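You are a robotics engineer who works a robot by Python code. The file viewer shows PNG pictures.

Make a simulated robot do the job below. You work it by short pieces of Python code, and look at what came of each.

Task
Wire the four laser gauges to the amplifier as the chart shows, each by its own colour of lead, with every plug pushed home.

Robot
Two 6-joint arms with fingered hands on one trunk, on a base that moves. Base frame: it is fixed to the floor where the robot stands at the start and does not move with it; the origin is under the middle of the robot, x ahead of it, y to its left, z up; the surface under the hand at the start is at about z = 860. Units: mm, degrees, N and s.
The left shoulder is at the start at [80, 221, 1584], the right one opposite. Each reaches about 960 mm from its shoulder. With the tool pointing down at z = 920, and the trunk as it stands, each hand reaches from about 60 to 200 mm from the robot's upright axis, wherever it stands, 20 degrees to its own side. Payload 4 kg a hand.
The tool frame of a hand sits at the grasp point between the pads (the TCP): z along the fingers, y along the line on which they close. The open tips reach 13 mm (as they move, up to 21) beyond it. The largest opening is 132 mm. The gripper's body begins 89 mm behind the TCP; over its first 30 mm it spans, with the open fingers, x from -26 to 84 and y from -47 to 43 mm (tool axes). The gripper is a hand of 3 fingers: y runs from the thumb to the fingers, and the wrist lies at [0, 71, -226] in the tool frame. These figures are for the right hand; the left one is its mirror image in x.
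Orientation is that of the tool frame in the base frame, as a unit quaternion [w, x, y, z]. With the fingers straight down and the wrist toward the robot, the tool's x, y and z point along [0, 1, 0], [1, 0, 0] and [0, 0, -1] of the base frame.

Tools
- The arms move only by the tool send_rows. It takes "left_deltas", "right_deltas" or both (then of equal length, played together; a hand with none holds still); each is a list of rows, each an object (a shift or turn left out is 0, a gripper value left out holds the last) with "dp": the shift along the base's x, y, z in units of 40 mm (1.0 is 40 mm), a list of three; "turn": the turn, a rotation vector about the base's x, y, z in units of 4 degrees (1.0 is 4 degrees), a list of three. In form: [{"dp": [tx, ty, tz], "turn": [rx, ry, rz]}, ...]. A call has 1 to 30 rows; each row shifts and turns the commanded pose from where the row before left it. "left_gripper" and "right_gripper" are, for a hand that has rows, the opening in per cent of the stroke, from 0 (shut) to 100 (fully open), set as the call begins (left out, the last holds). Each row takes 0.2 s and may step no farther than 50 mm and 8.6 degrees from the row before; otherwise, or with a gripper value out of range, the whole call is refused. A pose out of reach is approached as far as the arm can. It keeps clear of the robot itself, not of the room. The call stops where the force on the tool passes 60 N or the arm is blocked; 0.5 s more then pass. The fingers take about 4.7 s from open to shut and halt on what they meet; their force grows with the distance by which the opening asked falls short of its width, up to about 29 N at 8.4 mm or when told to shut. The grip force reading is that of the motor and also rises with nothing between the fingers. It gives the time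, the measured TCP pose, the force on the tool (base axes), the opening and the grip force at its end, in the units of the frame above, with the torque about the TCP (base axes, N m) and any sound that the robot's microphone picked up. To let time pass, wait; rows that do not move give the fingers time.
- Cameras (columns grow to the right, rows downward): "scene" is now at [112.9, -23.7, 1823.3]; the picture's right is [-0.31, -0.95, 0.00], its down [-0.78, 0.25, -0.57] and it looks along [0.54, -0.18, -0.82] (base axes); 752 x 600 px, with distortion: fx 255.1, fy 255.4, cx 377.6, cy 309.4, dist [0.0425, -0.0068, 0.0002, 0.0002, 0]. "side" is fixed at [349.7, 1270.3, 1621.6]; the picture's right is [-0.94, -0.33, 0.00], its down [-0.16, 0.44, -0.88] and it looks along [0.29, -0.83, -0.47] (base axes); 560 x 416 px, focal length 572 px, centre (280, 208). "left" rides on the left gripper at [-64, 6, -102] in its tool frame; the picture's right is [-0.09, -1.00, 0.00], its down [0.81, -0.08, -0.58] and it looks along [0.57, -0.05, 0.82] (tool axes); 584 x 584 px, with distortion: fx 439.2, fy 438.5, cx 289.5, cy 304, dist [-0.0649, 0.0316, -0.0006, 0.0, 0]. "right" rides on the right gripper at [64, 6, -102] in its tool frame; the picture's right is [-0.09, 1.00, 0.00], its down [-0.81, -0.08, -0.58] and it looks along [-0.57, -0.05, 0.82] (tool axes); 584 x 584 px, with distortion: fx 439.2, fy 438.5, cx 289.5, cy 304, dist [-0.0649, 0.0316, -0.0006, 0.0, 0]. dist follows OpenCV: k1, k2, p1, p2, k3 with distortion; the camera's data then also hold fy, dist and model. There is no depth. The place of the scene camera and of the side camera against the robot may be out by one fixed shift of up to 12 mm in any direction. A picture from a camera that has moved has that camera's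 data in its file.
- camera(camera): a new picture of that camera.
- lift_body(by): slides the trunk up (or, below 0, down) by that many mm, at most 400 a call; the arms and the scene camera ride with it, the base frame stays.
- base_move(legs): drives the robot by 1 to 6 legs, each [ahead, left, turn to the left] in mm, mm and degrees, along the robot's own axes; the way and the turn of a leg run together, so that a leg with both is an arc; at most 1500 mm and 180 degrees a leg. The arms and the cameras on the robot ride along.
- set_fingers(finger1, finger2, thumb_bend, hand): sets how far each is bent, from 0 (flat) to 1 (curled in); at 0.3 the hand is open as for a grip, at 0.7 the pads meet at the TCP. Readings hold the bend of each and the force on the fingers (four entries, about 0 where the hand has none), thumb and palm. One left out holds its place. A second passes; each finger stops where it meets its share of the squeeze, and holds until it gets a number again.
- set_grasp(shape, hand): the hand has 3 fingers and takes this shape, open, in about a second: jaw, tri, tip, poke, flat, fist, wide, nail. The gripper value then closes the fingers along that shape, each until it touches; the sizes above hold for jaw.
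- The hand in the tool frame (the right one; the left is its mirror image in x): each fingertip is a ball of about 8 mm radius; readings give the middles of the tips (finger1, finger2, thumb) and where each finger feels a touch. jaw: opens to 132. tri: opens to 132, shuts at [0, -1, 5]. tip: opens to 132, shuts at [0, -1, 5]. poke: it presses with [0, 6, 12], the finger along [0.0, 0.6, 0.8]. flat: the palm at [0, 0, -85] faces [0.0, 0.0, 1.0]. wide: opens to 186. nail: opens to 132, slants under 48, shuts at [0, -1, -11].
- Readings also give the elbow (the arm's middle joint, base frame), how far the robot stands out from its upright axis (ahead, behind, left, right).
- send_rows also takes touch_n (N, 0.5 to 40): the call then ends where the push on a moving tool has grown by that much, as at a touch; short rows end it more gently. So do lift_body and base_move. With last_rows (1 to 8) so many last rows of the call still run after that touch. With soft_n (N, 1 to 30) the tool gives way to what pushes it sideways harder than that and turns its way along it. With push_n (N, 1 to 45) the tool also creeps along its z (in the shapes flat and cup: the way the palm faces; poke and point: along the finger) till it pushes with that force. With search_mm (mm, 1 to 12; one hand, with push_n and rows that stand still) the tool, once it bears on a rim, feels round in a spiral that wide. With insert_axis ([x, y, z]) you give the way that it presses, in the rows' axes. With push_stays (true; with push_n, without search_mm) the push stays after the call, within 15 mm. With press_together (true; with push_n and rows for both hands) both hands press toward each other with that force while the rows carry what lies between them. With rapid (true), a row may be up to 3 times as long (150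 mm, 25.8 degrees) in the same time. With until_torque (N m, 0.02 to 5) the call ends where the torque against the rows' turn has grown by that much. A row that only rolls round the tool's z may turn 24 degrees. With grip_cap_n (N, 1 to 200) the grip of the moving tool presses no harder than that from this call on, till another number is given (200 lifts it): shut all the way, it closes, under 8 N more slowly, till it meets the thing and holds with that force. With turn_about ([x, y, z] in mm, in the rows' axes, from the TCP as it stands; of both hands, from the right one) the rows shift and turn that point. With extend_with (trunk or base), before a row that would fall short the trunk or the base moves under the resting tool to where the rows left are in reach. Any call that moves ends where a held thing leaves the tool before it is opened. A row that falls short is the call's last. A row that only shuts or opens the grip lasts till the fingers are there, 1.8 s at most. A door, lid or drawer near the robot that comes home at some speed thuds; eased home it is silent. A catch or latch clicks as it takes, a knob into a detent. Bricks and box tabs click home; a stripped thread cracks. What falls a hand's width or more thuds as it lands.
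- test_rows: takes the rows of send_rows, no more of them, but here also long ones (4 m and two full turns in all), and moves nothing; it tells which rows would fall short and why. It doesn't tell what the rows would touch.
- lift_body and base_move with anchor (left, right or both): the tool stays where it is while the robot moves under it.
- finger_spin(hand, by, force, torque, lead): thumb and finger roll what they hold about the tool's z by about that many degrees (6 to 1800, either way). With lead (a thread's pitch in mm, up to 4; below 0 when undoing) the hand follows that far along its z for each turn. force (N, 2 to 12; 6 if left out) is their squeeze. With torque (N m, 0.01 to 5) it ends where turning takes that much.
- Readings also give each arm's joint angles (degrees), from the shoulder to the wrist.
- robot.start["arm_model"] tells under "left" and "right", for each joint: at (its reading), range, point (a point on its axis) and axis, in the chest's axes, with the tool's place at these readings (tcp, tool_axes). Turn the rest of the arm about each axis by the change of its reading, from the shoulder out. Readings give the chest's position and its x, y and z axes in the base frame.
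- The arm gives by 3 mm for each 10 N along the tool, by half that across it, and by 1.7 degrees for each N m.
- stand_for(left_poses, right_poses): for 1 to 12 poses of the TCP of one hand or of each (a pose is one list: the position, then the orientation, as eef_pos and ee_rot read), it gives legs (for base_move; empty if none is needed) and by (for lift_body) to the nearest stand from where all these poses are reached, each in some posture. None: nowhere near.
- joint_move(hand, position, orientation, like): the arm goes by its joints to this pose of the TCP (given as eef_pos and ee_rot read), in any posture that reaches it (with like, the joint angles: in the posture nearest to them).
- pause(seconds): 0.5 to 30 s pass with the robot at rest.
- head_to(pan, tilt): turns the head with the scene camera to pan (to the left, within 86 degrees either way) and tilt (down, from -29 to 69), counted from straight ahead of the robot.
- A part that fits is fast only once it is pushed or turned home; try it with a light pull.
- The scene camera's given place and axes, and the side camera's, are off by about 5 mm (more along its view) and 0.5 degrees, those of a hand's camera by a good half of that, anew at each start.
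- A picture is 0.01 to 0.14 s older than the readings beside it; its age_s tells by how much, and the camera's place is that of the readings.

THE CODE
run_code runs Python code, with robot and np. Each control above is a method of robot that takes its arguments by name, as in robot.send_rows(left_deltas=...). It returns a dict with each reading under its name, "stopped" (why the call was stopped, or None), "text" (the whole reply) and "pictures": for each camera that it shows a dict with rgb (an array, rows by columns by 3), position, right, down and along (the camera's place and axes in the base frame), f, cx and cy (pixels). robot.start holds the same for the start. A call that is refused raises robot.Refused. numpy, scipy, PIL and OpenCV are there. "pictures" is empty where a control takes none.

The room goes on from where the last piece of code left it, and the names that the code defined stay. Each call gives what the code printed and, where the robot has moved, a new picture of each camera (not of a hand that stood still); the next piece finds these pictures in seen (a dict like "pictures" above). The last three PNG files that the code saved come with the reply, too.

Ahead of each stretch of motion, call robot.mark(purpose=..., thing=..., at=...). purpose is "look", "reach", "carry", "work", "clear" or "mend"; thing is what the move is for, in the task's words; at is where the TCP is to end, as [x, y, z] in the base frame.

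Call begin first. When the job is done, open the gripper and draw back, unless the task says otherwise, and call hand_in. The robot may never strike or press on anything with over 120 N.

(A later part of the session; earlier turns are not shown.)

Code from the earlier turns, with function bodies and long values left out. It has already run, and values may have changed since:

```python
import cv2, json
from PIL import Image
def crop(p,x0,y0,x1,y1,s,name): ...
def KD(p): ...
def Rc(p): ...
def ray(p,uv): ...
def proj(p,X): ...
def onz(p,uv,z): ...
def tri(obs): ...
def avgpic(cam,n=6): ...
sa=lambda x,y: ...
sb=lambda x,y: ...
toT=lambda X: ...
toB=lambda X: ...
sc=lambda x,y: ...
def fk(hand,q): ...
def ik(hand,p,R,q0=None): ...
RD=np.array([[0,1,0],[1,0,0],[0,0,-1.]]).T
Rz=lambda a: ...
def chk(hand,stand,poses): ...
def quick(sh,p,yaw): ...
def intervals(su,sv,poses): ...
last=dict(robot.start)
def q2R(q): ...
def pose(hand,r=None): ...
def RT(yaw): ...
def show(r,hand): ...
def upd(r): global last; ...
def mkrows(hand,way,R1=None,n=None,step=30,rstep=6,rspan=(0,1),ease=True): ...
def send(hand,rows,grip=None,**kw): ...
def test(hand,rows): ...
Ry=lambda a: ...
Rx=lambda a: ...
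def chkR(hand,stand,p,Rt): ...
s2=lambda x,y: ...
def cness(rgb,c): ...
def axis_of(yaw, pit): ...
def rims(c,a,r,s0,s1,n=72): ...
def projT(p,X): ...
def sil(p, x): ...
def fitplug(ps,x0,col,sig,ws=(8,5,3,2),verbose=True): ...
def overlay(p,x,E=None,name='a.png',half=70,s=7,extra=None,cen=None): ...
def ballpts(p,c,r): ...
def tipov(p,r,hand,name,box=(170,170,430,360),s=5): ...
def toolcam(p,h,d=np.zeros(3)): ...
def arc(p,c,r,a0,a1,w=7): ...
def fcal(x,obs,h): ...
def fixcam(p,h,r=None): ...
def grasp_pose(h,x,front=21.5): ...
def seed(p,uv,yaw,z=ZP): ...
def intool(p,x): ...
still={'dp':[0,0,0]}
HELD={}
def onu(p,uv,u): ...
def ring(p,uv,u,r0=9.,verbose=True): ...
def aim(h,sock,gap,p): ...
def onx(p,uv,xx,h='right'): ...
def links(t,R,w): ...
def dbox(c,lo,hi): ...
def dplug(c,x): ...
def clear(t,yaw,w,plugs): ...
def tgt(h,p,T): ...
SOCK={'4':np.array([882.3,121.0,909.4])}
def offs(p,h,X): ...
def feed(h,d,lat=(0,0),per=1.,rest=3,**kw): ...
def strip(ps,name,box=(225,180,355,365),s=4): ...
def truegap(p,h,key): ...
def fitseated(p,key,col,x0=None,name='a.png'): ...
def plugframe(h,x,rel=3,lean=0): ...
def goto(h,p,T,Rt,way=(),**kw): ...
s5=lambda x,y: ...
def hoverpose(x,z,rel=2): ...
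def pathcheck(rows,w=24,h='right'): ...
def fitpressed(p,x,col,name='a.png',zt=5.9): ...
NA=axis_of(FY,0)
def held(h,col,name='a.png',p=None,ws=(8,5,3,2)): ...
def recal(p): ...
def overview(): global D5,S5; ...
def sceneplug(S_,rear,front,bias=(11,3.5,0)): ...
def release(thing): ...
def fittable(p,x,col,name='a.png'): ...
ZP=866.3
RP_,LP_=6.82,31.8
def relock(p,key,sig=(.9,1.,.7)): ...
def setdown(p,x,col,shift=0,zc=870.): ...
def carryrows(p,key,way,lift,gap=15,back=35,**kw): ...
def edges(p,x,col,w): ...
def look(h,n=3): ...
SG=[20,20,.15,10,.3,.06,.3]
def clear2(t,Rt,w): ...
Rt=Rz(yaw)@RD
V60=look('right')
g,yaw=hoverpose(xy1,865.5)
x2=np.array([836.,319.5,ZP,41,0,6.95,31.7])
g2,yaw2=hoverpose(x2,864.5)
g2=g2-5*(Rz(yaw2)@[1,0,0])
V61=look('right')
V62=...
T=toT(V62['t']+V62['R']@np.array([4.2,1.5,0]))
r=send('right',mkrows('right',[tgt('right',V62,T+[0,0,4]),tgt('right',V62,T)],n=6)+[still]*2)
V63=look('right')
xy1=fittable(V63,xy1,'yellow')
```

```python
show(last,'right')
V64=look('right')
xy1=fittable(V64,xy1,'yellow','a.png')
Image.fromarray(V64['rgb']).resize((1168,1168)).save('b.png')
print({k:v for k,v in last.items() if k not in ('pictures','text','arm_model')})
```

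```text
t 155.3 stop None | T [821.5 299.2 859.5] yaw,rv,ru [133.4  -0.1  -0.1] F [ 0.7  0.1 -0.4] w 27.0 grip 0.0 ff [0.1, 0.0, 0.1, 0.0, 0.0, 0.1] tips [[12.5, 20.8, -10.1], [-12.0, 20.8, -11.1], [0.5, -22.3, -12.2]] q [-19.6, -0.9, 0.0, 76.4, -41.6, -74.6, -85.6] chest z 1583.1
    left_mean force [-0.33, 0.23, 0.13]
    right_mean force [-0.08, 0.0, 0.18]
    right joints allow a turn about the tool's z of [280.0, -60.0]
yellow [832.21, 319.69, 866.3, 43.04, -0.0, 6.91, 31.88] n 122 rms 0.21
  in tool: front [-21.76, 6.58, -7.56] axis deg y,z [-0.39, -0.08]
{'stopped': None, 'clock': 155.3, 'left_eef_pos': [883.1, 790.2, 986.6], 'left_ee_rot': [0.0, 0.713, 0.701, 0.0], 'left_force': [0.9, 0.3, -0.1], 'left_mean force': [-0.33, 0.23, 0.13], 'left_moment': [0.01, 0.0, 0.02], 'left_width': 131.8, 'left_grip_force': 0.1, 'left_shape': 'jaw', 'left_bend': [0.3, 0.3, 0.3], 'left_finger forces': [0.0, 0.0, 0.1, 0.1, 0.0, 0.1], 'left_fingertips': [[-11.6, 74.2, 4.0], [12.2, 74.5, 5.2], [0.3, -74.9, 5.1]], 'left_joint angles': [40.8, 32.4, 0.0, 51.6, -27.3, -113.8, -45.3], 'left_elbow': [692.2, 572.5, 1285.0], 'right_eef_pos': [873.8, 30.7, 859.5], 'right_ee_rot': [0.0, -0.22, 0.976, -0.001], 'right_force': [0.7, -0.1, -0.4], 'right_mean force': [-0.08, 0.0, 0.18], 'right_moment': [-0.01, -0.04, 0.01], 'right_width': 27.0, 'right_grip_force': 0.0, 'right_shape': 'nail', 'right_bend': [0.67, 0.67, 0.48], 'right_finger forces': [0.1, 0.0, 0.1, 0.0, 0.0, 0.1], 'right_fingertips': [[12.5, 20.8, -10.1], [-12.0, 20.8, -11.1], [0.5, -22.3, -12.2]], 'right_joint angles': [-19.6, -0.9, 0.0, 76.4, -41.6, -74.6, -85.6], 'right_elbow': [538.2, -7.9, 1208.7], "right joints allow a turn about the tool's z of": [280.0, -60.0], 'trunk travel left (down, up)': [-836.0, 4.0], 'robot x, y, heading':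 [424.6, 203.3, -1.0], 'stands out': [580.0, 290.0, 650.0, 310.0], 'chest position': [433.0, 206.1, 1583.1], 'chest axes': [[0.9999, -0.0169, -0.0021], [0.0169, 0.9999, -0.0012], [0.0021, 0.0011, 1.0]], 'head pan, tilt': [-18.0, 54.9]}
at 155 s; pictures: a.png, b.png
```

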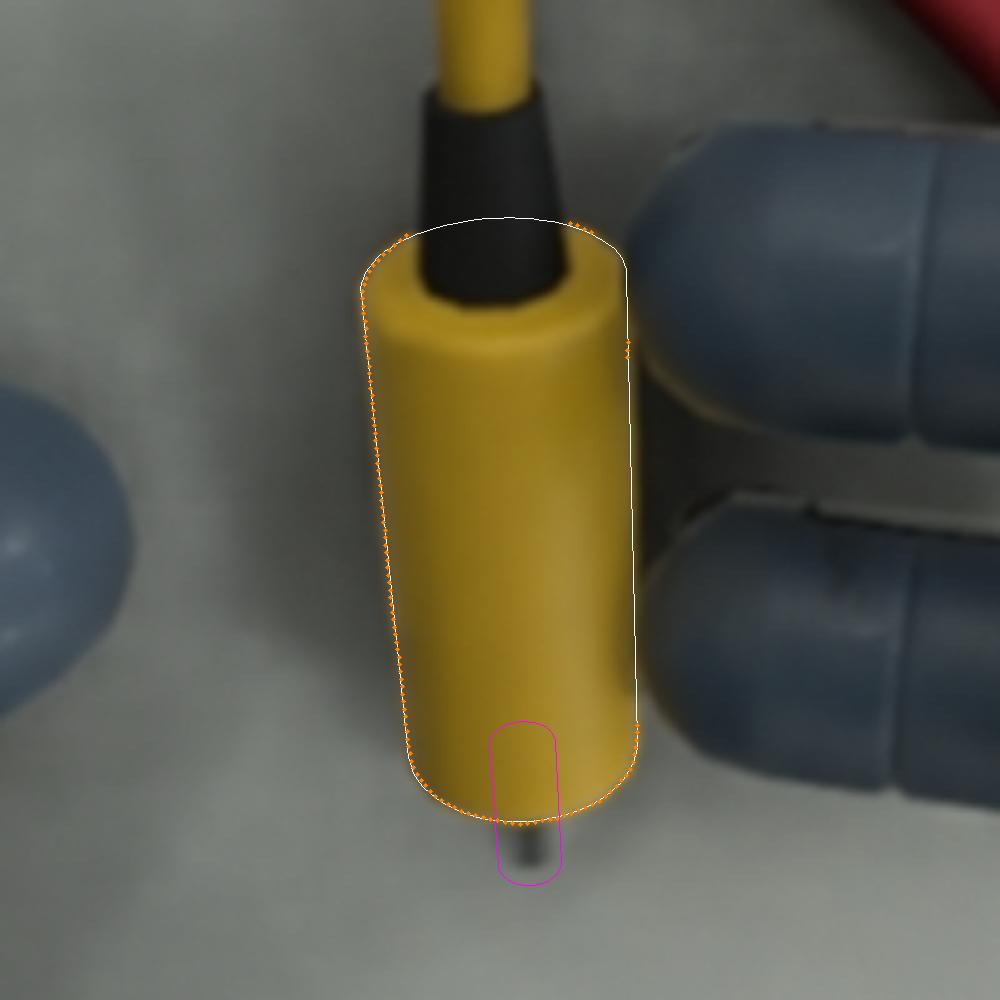

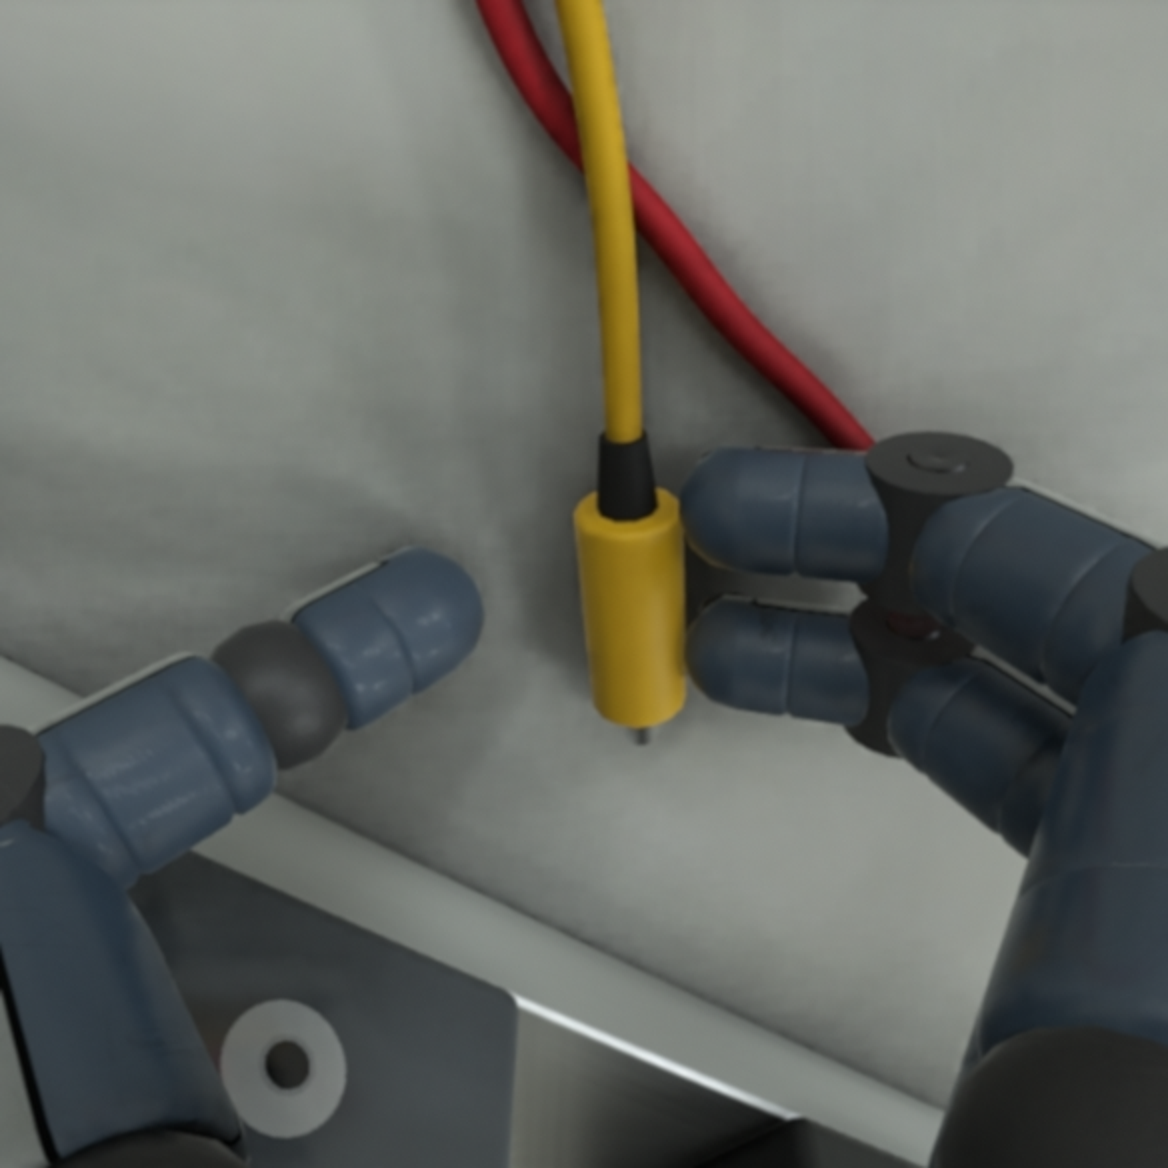

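```python
p0,R0=pose('right')
d=R0@np.array([-1.2,6.5,0])+[0,0,-2.0]
robot.mark(purpose='reach',thing='yellow plug',at=(p0+d+[0,0,-2]).tolist())
r=send('right',[{'dp':(d/80).tolist()}]*2+[still]*3,push_n=4)
print(r['text'][:600])
V65=look('right')
xy1=fittable(V65,xy1,'yellow','a.png')
```

```text
t 156.9 stop None | T [817.7 306.6 859.2] yaw,rv,ru [133.3  -0.3  -0.3] F [ 0.8 -0.5  4.9] w 27.1 grip 0.2 ff [0.0, 0.0, 0.0, 0.0, 5.1, 0.0] tips [[12.5, 20.8, -10.1], [-12.0, 20.8, -11.1], [0.5, -22.3, -12.2]] q [-20.8, -0.8, 0.0, 76.0, -41.8, -75.0, -84.3] chest z 1583.5
    left_mean force [-0.06, 0.05, 0.06]
    right_mean force [0.49, -1.45, 5.3]
    right_touch [None, None, [0.9, -20.8, -2.1]]
    right joints allow a turn about the tool's z of [280.0, -70.0]
clock: 156.9
left_eef_pos: [883.0, 790.3, 986.7]
left_ee_rot: [0.0, 0.713, 0.701, 0.0]
left_force: [0.4, 0.3, -0.6]
left_mean force: [-0.06, 0.05, 0.06]
left_moment: [0.01, -0.01, 0.01]
left_width: 131.8
left_grip_force: 0.1
left_shape: jaw
left_bend: [0.3, 0.3, 0.3]
left_finger forces: [0.1, 0.0, 0.1, 0.0, 0.1, 0.0]
left_fingertips: [[-11.6, 74.2, 4.0], [12.2, 74.5, 5.2], [0.3, -74.9, 5.1]]
left_joint angles: [40.8, 32.4, 0.0, 51.5, -27.3, -113.8, -45.2]
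left_elbow: [692.2, 572.5, 1285.0]
right_eef_pos: [872.4, 38.9, 859.2]
right_ee_rot: [0.001, -0.219, 0.976, -0.004]
right_force: [0.6, -0.7,
yellow [831.65, 321.21, 866.3, 42.43, -0.0, 7.08, 31.94] n 189 rms 0.24
  in tool: front [-21.26, 0.69, -7.94] axis deg y,z [-0.97, -0.03]
at 157 s; pictures: scene, right, side, a.png
```

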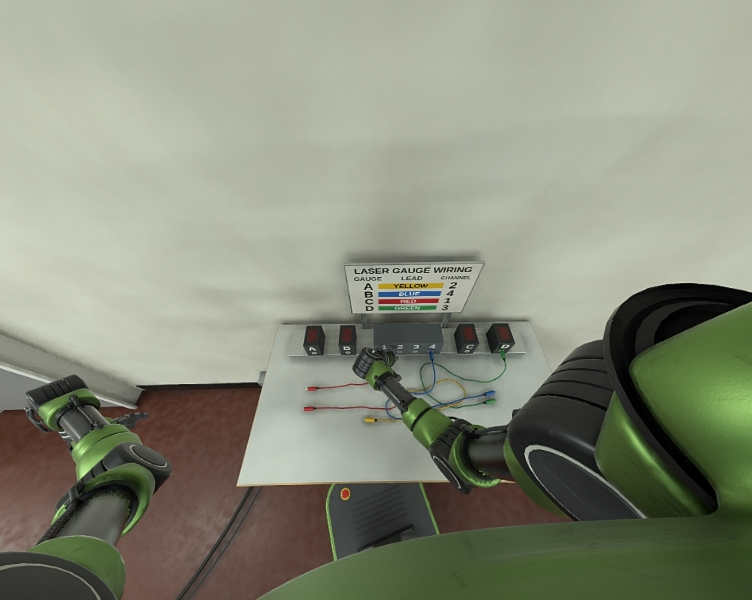

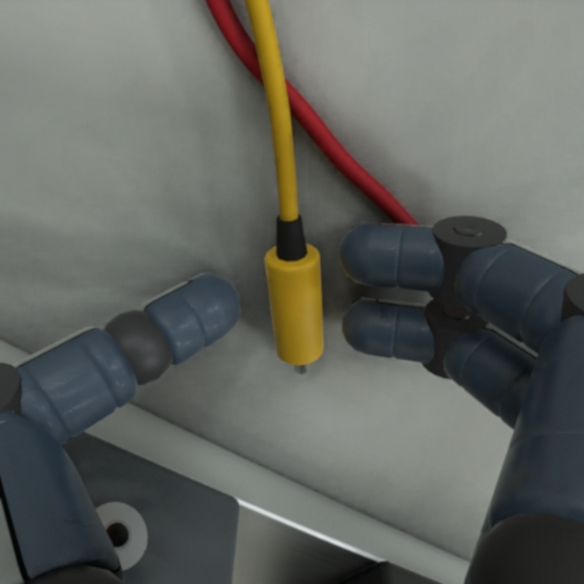

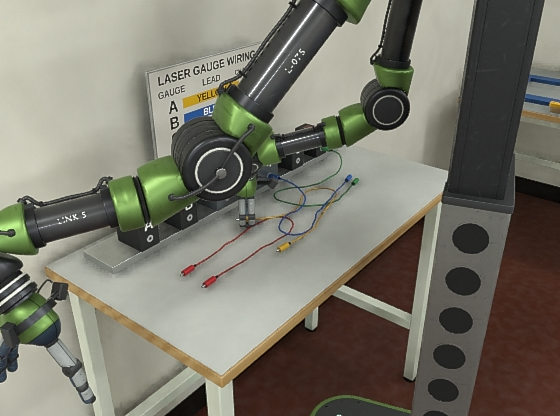

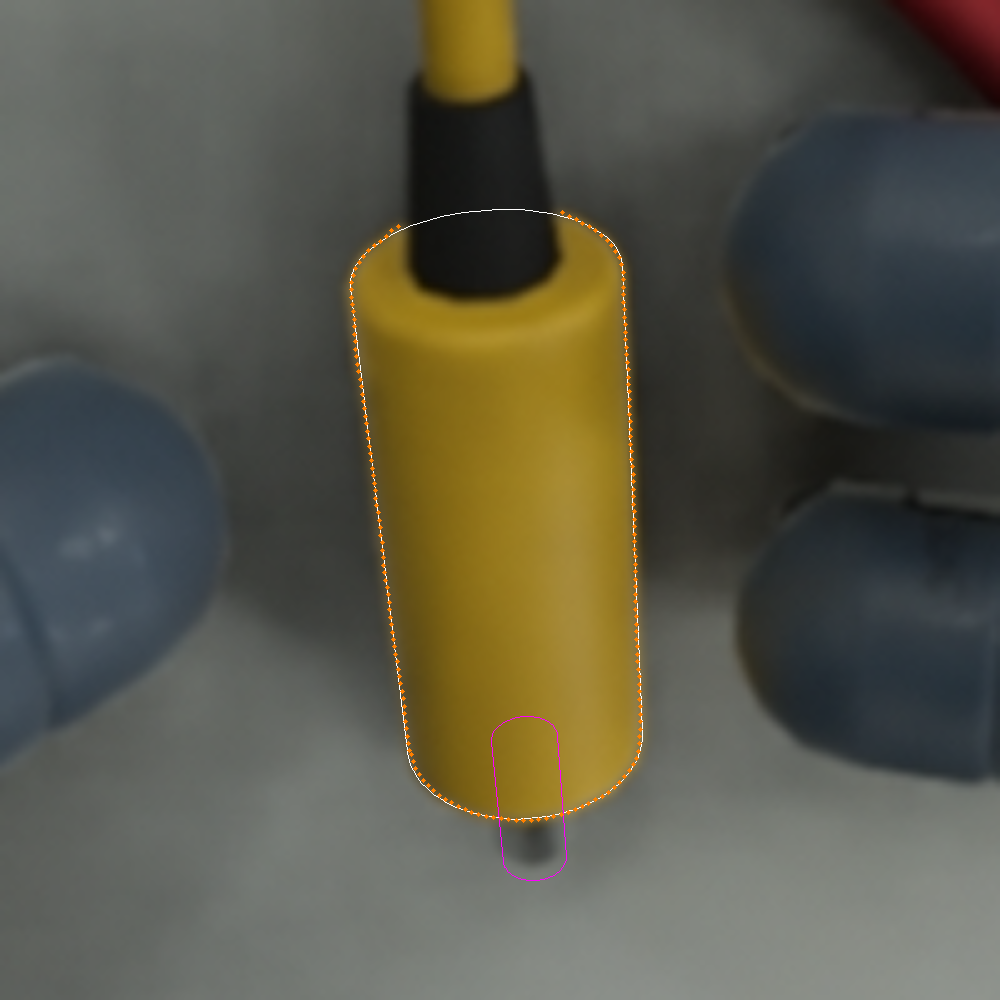

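```python
im=V65['rgb'][190:410,150:450].astype(float)
im=np.clip((im/255)**.7*255*1.25,0,255).astype(np.uint8)
big=cv2.resize(im,None,fx=5,fy=5,interpolation=cv2.INTER_CUBIC)
def tl(p,X): return projT(p,toT(p['t']+p['R']@np.array(X,float)))
for X,c in [(last['right_fingertips'][0],(0,255,0)),(last['right_fingertips'][1],(0,255,0)),(last['right_fingertips'][2],(0,255,0)),(last['right_touch'][2],(255,0,0))]:
    uv=(np.ravel(tl(V65,X))-[150,190]+.5)*5
    cv2.circle(big,tuple(int(k) for k in uv),4,c,-1)
Image.fromarray(big).save('a.png')
```

```text
at 157 s; pictures: a.png
```

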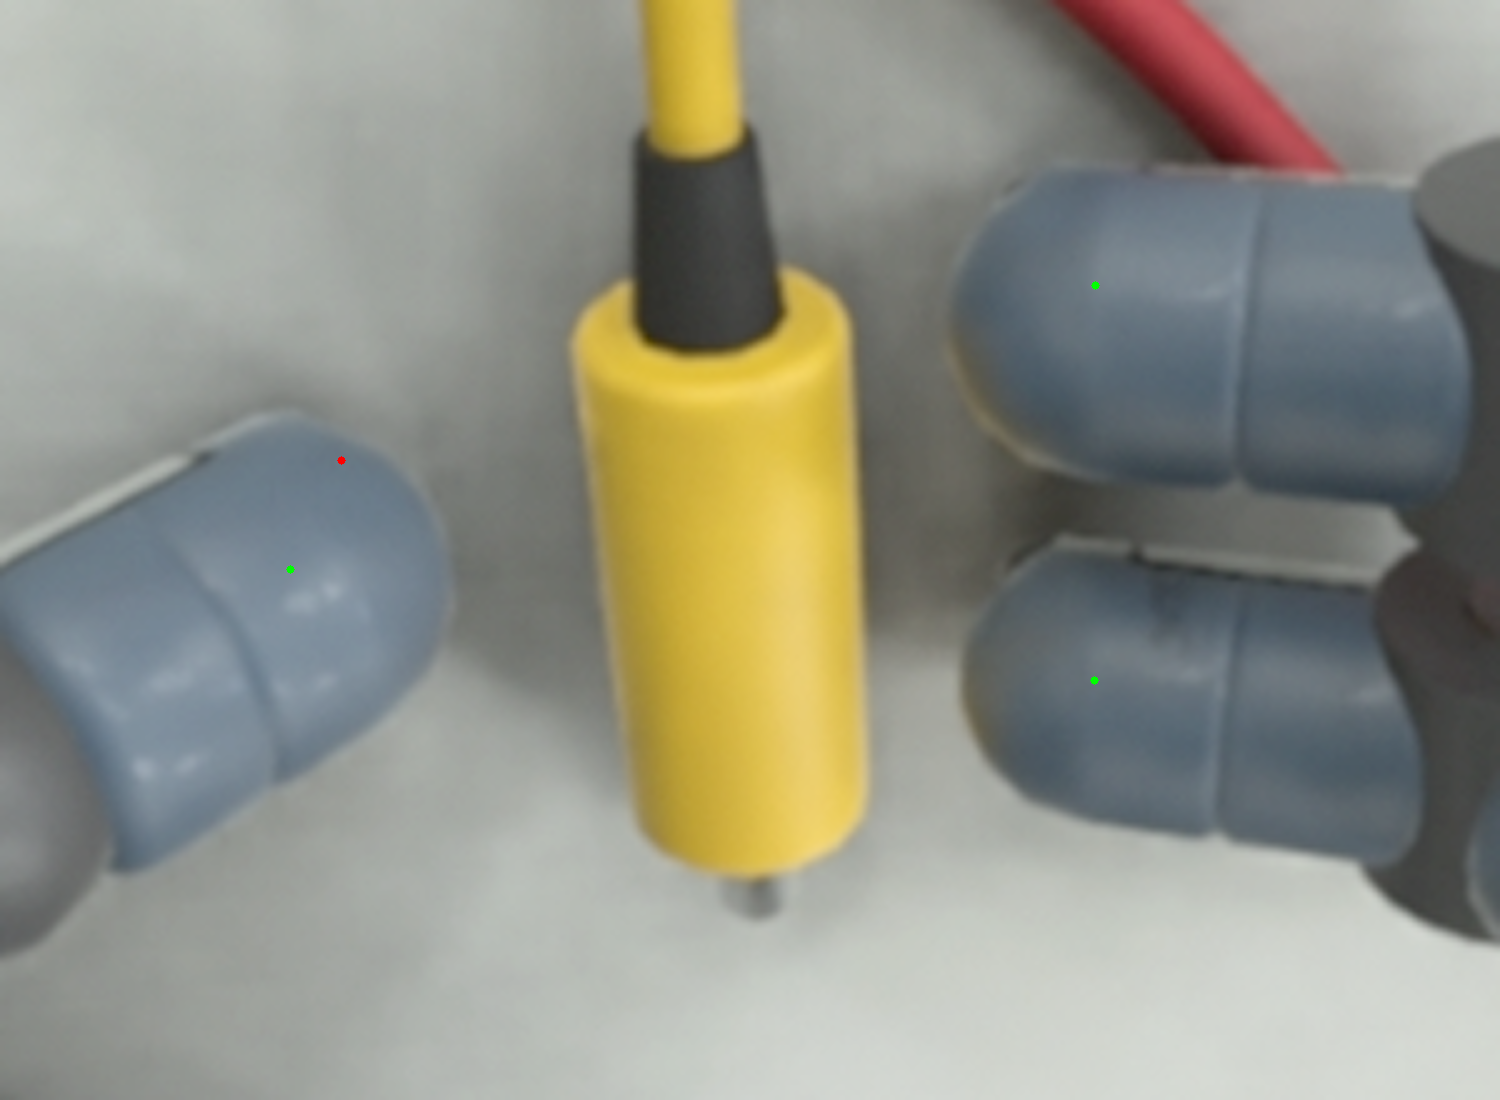

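```python
r=send('right',[still]*4,grip=0,grip_cap_n=8,push_n=4)
V66=look('right')
x,E=fitplug([V66],xy1,'yellow',[20,20,20,10,10,.3,.05]);HELD['right']=intool(V66,x);overlay(V66,x,E[0],'a.png',100,5)
```

```text
t 159.5 stop None | T [817.2 306.3 856.7] yaw,rv,ru [133.4  -0.1  -0.1] F [ 0.8 -1.   3.6] w 11.7 grip 7.9 ff [3.2, 3.2, 0.1, 0.1, 9.6, 0.0] tips [[12.2, 13.2, -12.0], [-12.1, 13.4, -10.3], [0.4, -13.3, -13.3]] q [-20.7, -0.7, 0.0, 75.8, -41.7, -74.9, -84.3] chest z 1583.5
    left_mean force [0.12, -0.01, 0.04]
    right_mean force [0.51, -0.59, 3.59]
    right_touch [[11.3, 7.2, -10.2], [-10.8, 6.9, -11.0], [-1.0, -8.3, -9.4]]
    right joints allow a turn about the tool's z of [280.0, -70.0]
yellow [830.38, 318.84, 868.2, 42.8, -3.44, 6.86, 31.94] n 85 rms 0.13
  in tool: front [-19.08, 0.09, -11.3] axis deg y,z [-0.59, 3.42]
at 160 s; pictures: scene, right, side, a.png
```

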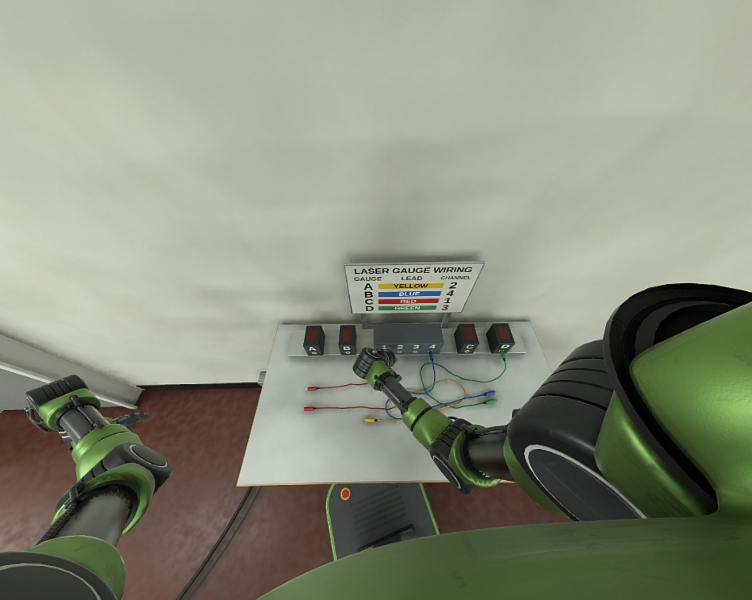

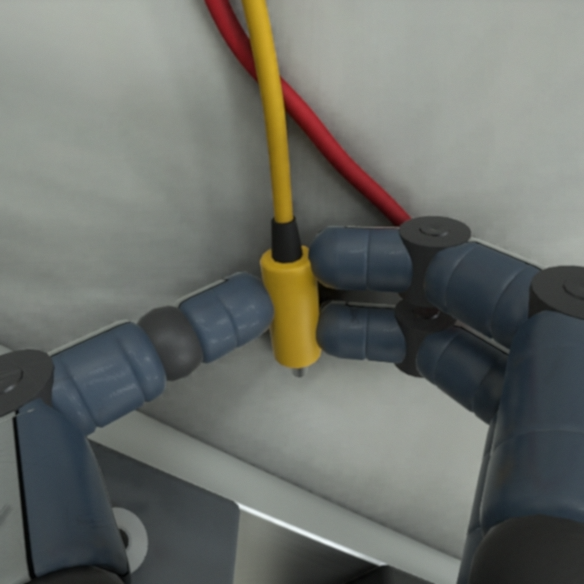

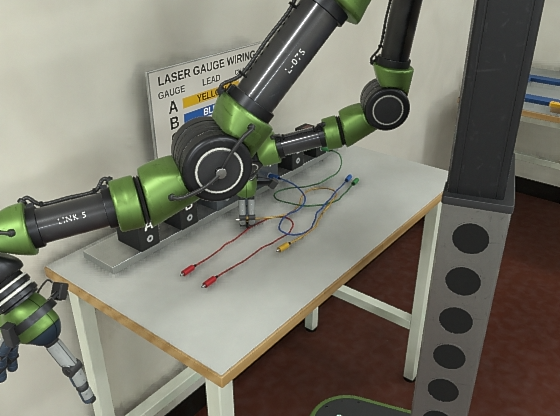

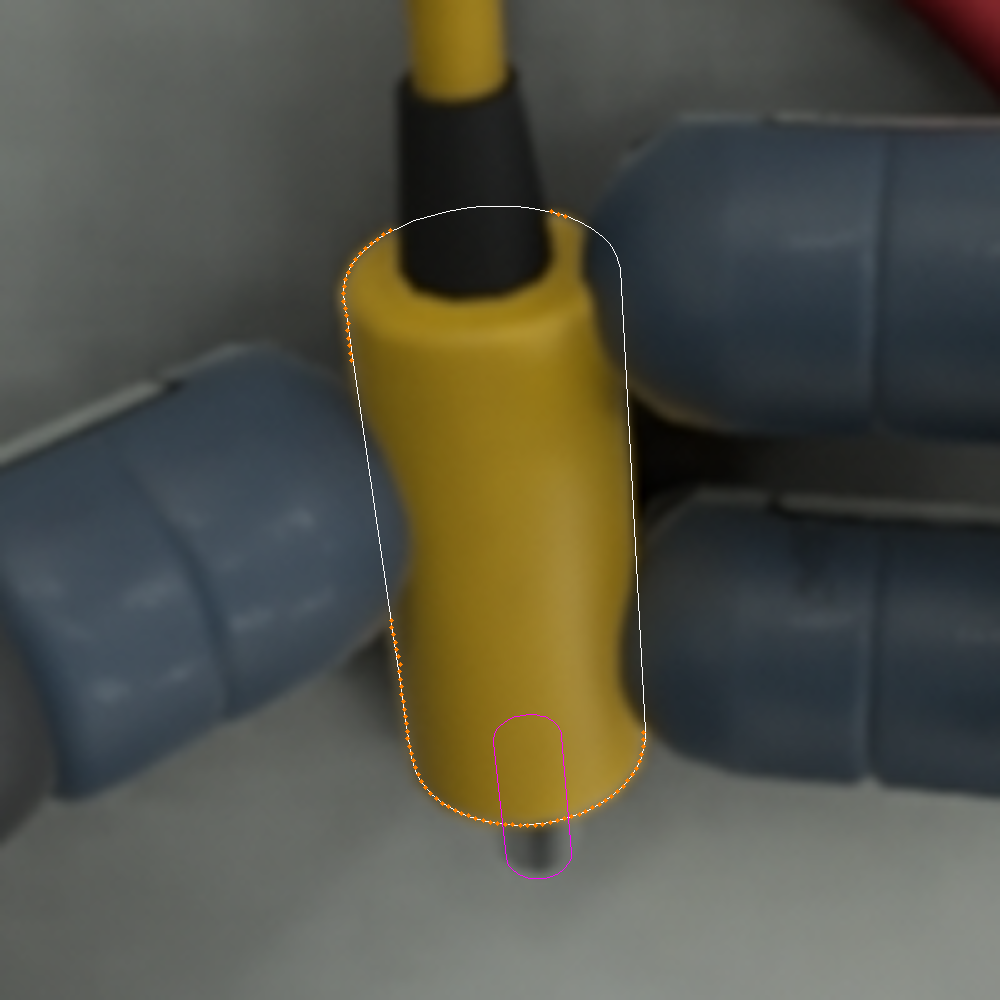

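```python
t,R=aim('right',SOCK['2'],15,V66)
robot.mark(purpose='carry',thing='yellow plug',at=t.tolist())
r=send('right',[{'dp':[0,0,.15]},{'dp':[0,0,.2]},{'dp':[0,0,.2]}],grip_cap_n=12)
V67=look('right')
x0=x.copy();x0[2]+=toT(V67['t'])[2]-toT(V66['t'])[2]
x,E=fitplug([V67],x0,'yellow',[20,20,20,10,10,.3,.05],ws=(10,8,5,3,2));HELD['right']=intool(V67,x);overlay(V67,x,E[0],'a.png',100,5)
print(SG,RP_,LP_)
p,xh=held('right','yellow',None,V67)
```

```text
t 160.5 stop None | T [815.9 304.6 877. ] yaw,rv,ru [133.4   0.   -0. ] F [-0.9 -0.3 -0.2] w 10.5 grip 11.9 ff [4.5, 4.6, 0.0, 0.0, 9.3, 0.0] tips [[12.2, 13.2, -12.0], [-12.1, 13.4, -10.3], [0.4, -13.3, -13.3]] q [-20.7, -2.1, 0.0, 80.7, -41.0, -77.6, -86.9] chest z 1583.5
    right_touch [[12.4, 6.6, -9.9], [-11.0, 7.4, -9.5], [0.7, -6.3, -12.3]]
    right joints allow a turn about the tool's z of [280.0, -70.0]
yellow [829.18, 318.42, 887.49, 42.95, -2.47, 6.73, 31.94] n 104 rms 0.23
  in tool: front [-19.33, 0.03, -10.9] axis deg y,z [-0.43, 2.45]
[20, 20, 0.15, 10, 0.3, 0.06, 0.3] 6.82 31.8
yellow [829.15, 318.41, 887.47, 42.95, -2.44, 6.77, 31.86] n 103 rms 0.22
  in tool: front [-19.3, 0.04, -10.88] axis deg y,z [-0.43, 2.42]
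at 161 s; pictures: scene, right, side, a.png
```

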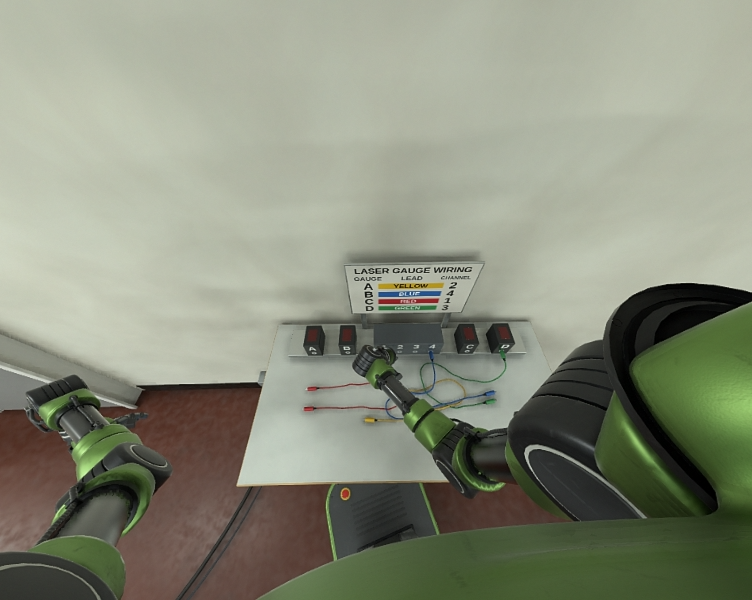

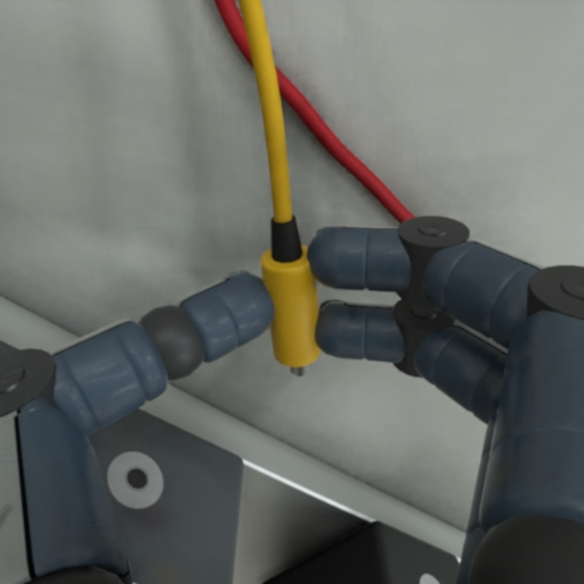

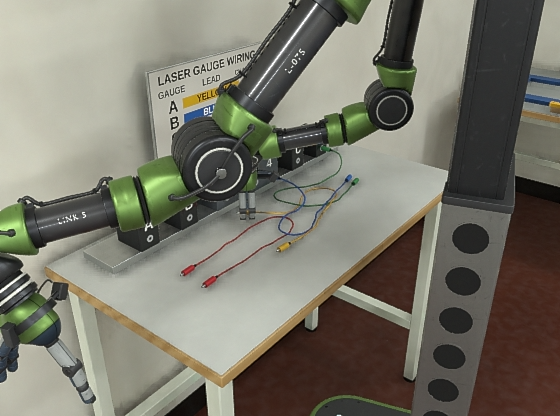

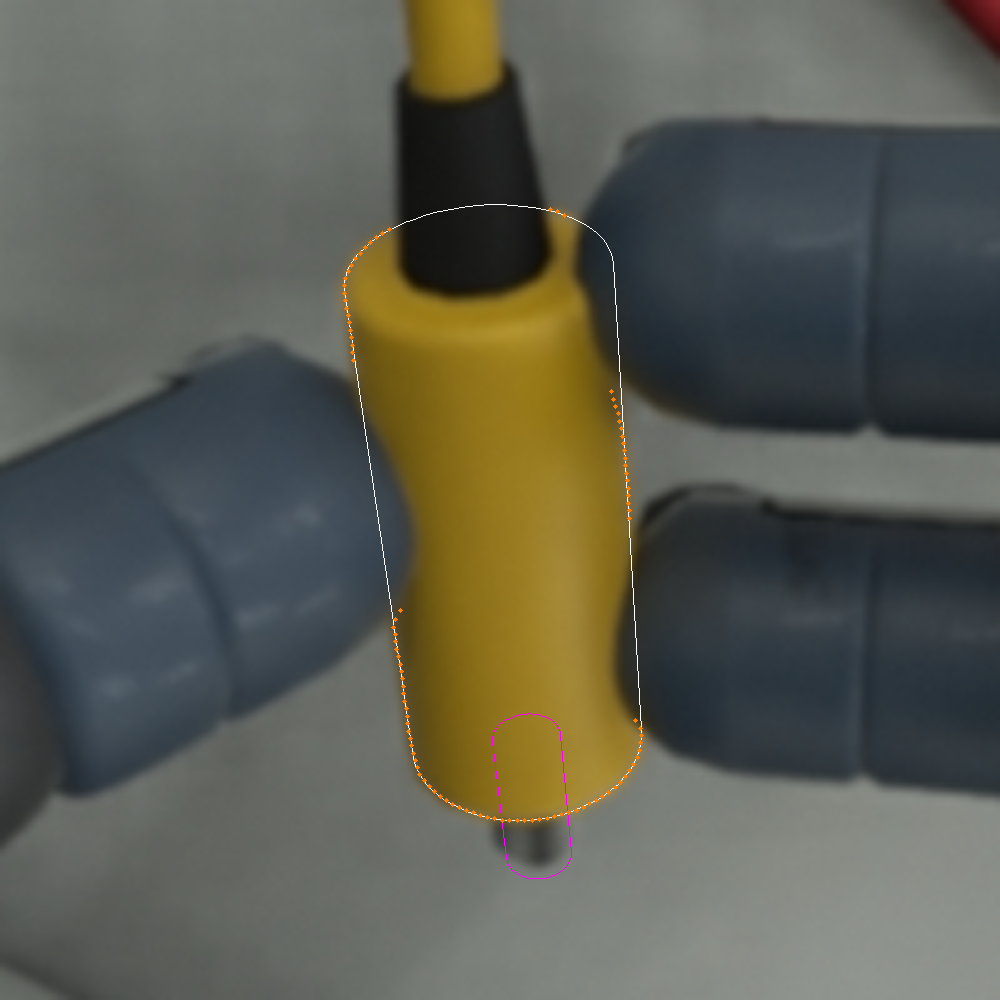

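```python
for nm,p in [('64',V64),('65',V65),('66',V66)]:
    print(nm,np.round(toT(p['t']),2))
    x,E=fitplug([p],xy1,'yellow',[50,50,.01,20,.01,.3,.5],ws=(10,8,5,3,2));intool(p,x)
    x,E=fitplug([p],np.r_[x[:5],6.82,31.8],'yellow',[50,50,20,20,10,.3,.02],ws=(3,2));intool(p,x)
x,E=fitplug([V67],np.r_[xh[:5],6.82,31.8],'yellow',[50,50,20,20,10,.3,.02],ws=(3,2));intool(V67,x)
x,E=fitplug([V67],np.r_[xh[:4],0,6.82,31.8],'yellow',[50,50,20,20,.01,.3,.02],ws=(3,2));intool(V67,x)
ims=[cv2.resize(p['rgb'][205:390,250:335],None,fx=5,fy=5,interpolation=cv2.INTER_CUBIC) for p in (V65,V66,V67)]
Image.fromarray(np.hstack(ims)).save('a.png')
```

```text
64 [820.9 299.9 858.8]
yellow [832.21, 319.69, 866.3, 43.04, -0.0, 6.91, 31.91] n 123 rms 0.21
  in tool: front [-21.76, 6.58, -7.56] axis deg y,z [-0.39, -0.08]
yellow [831.0, 318.53, 867.89, 42.91, -3.18, 6.79, 31.8] n 124 rms 0.19
  in tool: front [-20.09, 6.57, -9.15] axis deg y,z [-0.51, 3.1]
65 [816.7 306.1 858.4]
yellow [831.66, 321.21, 866.3, 42.42, -0.0, 7.08, 31.94] n 189 rms 0.24
  in tool: front [-21.26, 0.69, -7.94] axis deg y,z [-0.97, -0.03]
yellow [829.71, 319.6, 868.85, 42.29, -4.09, 6.81, 31.8] n 189 rms 0.16
  in tool: front [-18.74, 0.84, -10.5] axis deg y,z [-1.07, 4.06]
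66 [816.6 305.6 856.9]
yellow [831.96, 320.16, 866.3, 43.27, -0.0, 6.96, 32.13] n 85 rms 0.23
  in tool: front [-21.14, -0.03, -9.39] axis deg y,z [-0.13, -0.01]
yellow [829.85, 318.4, 868.96, 42.77, -3.89, 6.79, 31.8] n 85 rms 0.13
  in tool: front [-18.4, 0.13, -12.06] axis deg y,z [-0.62, 3.88]
yellow [828.88, 318.17, 887.93, 42.94, -2.52, 6.7, 31.8] n 103 rms 0.21
  in tool: front [-18.93, 0.05, -11.35] axis deg y,z [-0.44, 2.5]
yellow [829.77, 318.95, 886.83, 43.19, -0.0, 6.8, 31.8] n 104 rms 0.26
  in tool: front [-20.12, 0.0, -10.25] axis deg y,z [-0.2, -0.02]
at 161 s; pictures: a.png
```

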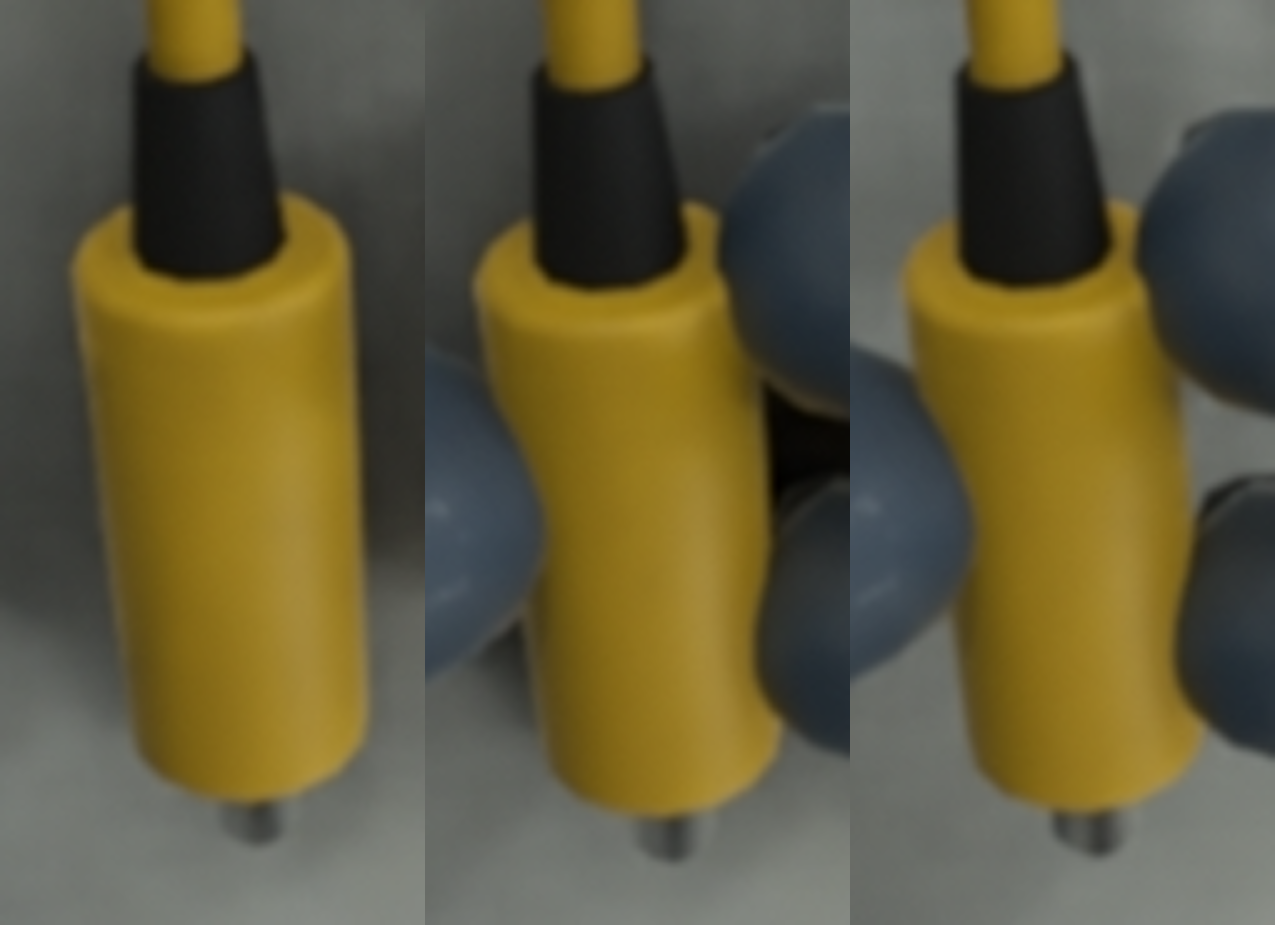

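```python
x,E=fitplug([V67],np.r_[829.9,319.1,toT(V67['t'])[2]+9.5,43.2,0,6.85,32.],'yellow',[50,50,.01,20,.01,.3,.5],ws=(5,3,2));HELD['right']=intool(V67,x)
t,R=aim('right',SOCK['2'],14,V67);p0=pose('right')[0]
rows=mkrows('right',[t-toB(24*NA)+toB([0,6,1]),t],R,rspan=(0,.8),rstep=8)
print(len(rows),toT(t));test('right',rows)
r=send('right',rows+[still])
V68,xh=held('right','yellow','a.png');X2=relock(V68,'2');g,d=offs(V68,'right',X2)
```

```text
yellow [830.27, 319.36, 886.09, 43.19, -0.0, 6.85, 32.04] n 104 rms 0.26
  in tool: front [-20.77, -0.04, -9.51] axis deg y,z [-0.2, -0.02]
11 [851.  241.1 899.3]
every row is in reach
right fingertips at the last pose, as now bent (base frame): [[879.0, -17.0, 910.0], [901.0, -24.0, 910.0], [882.0, -45.0, 912.0]]
t 163.1 stop None | T [852.9 243.2 898.8] yaw,rv,ru [88.9 -0.1 -0.5] F [0.4 0.4 0.4] w 10.5 grip 11.9 ff [4.4, 4.8, 0.0, 0.0, 9.3, 0.1] tips [[12.2, 13.2, -12.0], [-12.1, 13.4, -10.3], [0.4, -13.3, -13.3]] q [-8.4, 5.2, 0.0, 76.3, -36.1, -99.8, -63.8] chest z 1583.4
    right_touch [[12.7, 7.2, -9.7], [-10.8, 6.5, -9.7], [0.3, -5.6, -12.1]]
    right joints allow a turn about the tool's z of [40.0, -100.0]
yellow [873.44, 243.37, 908.05, -1.3, 0.06, 6.85, 31.93] n 103 rms 0.25
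  in tool: front [-20.79, -0.16, -9.53] axis deg y,z [-0.2, -0.03]
ring [885.02, 242.14, 908.03] r 9.055 n 47 med 0.048
  socket here [884.71, 242.17, 908.35]
  gap 11.29  pin off v 0.96 z -0.29
at 163 s; pictures: scene, right, side, a.png
```

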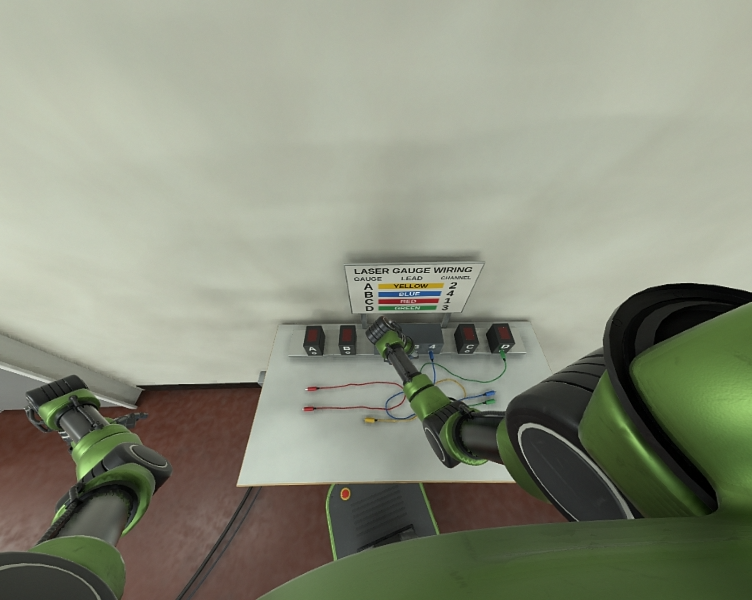

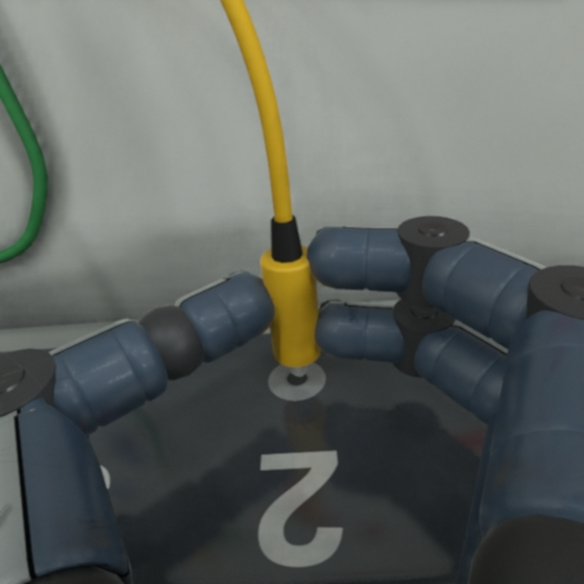

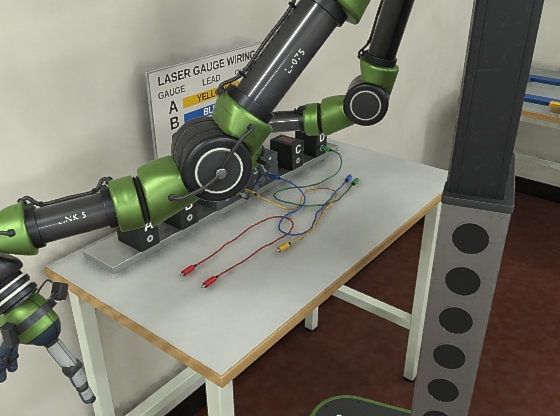

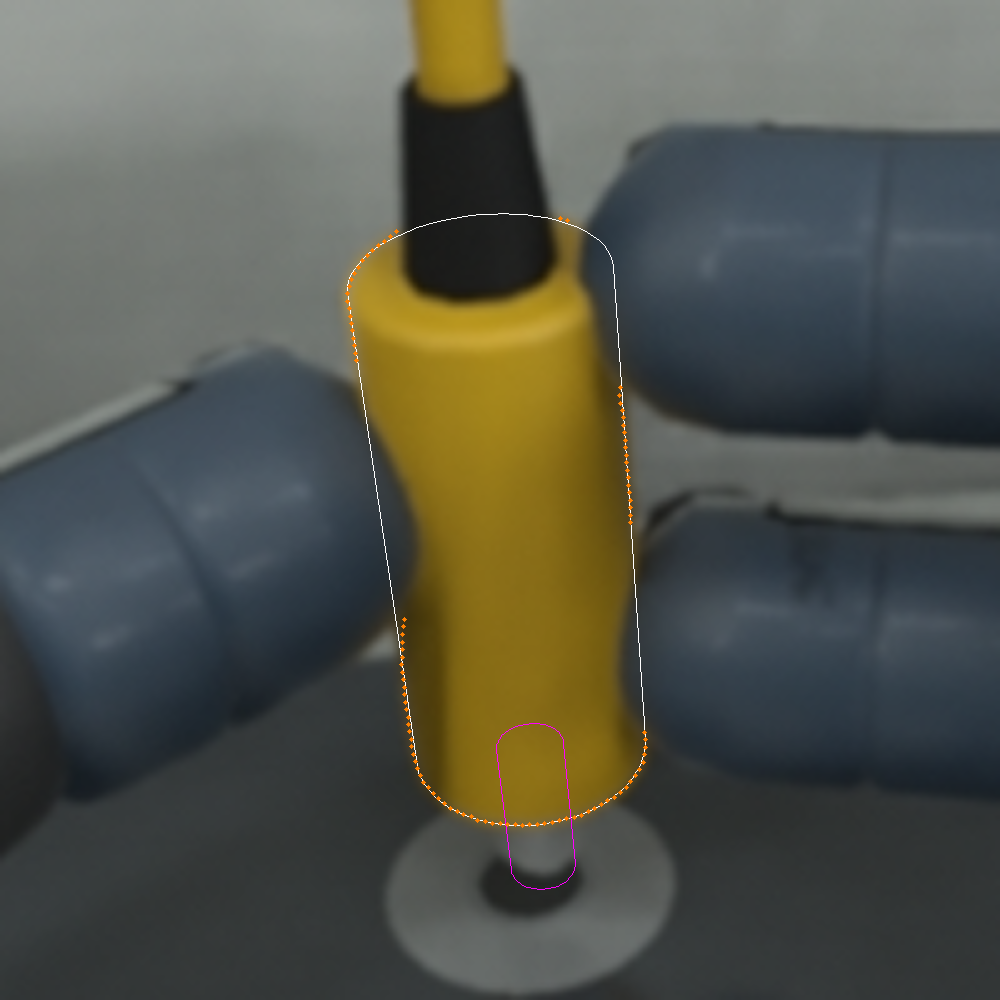

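```python
robot.mark(purpose='work',thing='yellow plug into channel 2',at=(pose('right')[0]+toB(11.3*NA)).tolist())
rows=[{'dp':(toB(NA*.5+[0,-.7,0])/40).tolist()}]+[{'dp':(toB(NA*1.)/40).tolist()}]*6
r=send('right',rows+[still]*2);print(np.round(toT(r['right_mean force']),2))
V69,xh=held('right','yellow','a.png');X2=relock(V69,'2');g,d=offs(V69,'right',X2);truegap(V69,'right','2')
```

```text
t 164.9 stop None | T [858.1 242.2 898.7] yaw,rv,ru [89.  -0.1 -0.5] F [-0.9  0.9 -1.4] w 10.4 grip 12.5 ff [4.5, 4.5, 0.0, 0.0, 8.9, 0.1] tips [[12.2, 13.2, -12.0], [-12.1, 13.4, -10.3], [0.4, -13.3, -13.3]] q [-7.9, 5.9, 0.0, 75.4, -36.2, -99.3, -64.1] chest z 1583.4
    left_mean force [0.06, -0.27, 0.03]
    right_mean force [-0.99, 0.13, -0.55]
    right_touch [[11.8, 6.4, -10.4], [-11.8, 7.2, -11.1], [0.5, -6.5, -12.0]]
    right joints allow a turn about the tool's z of [40.0, -100.0]
[-1.  -0.2 -0.6]
yellow [876.55, 241.95, 908.02, -0.68, -0.02, 6.82, 31.42] n 99 rms 0.27
  in tool: front [-19.75, -0.04, -9.5] axis deg y,z [0.35, 0.05]
ring [885.02, 241.8, 907.33] r 9.14 n 41 med 0.048
  socket here [884.14, 241.87, 908.25]
  gap 7.60  pin off v -0.01 z -0.24
  gap along axis 7.82 (ring r 9.14)
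at 165 s; pictures: scene, right, side, a.png
```

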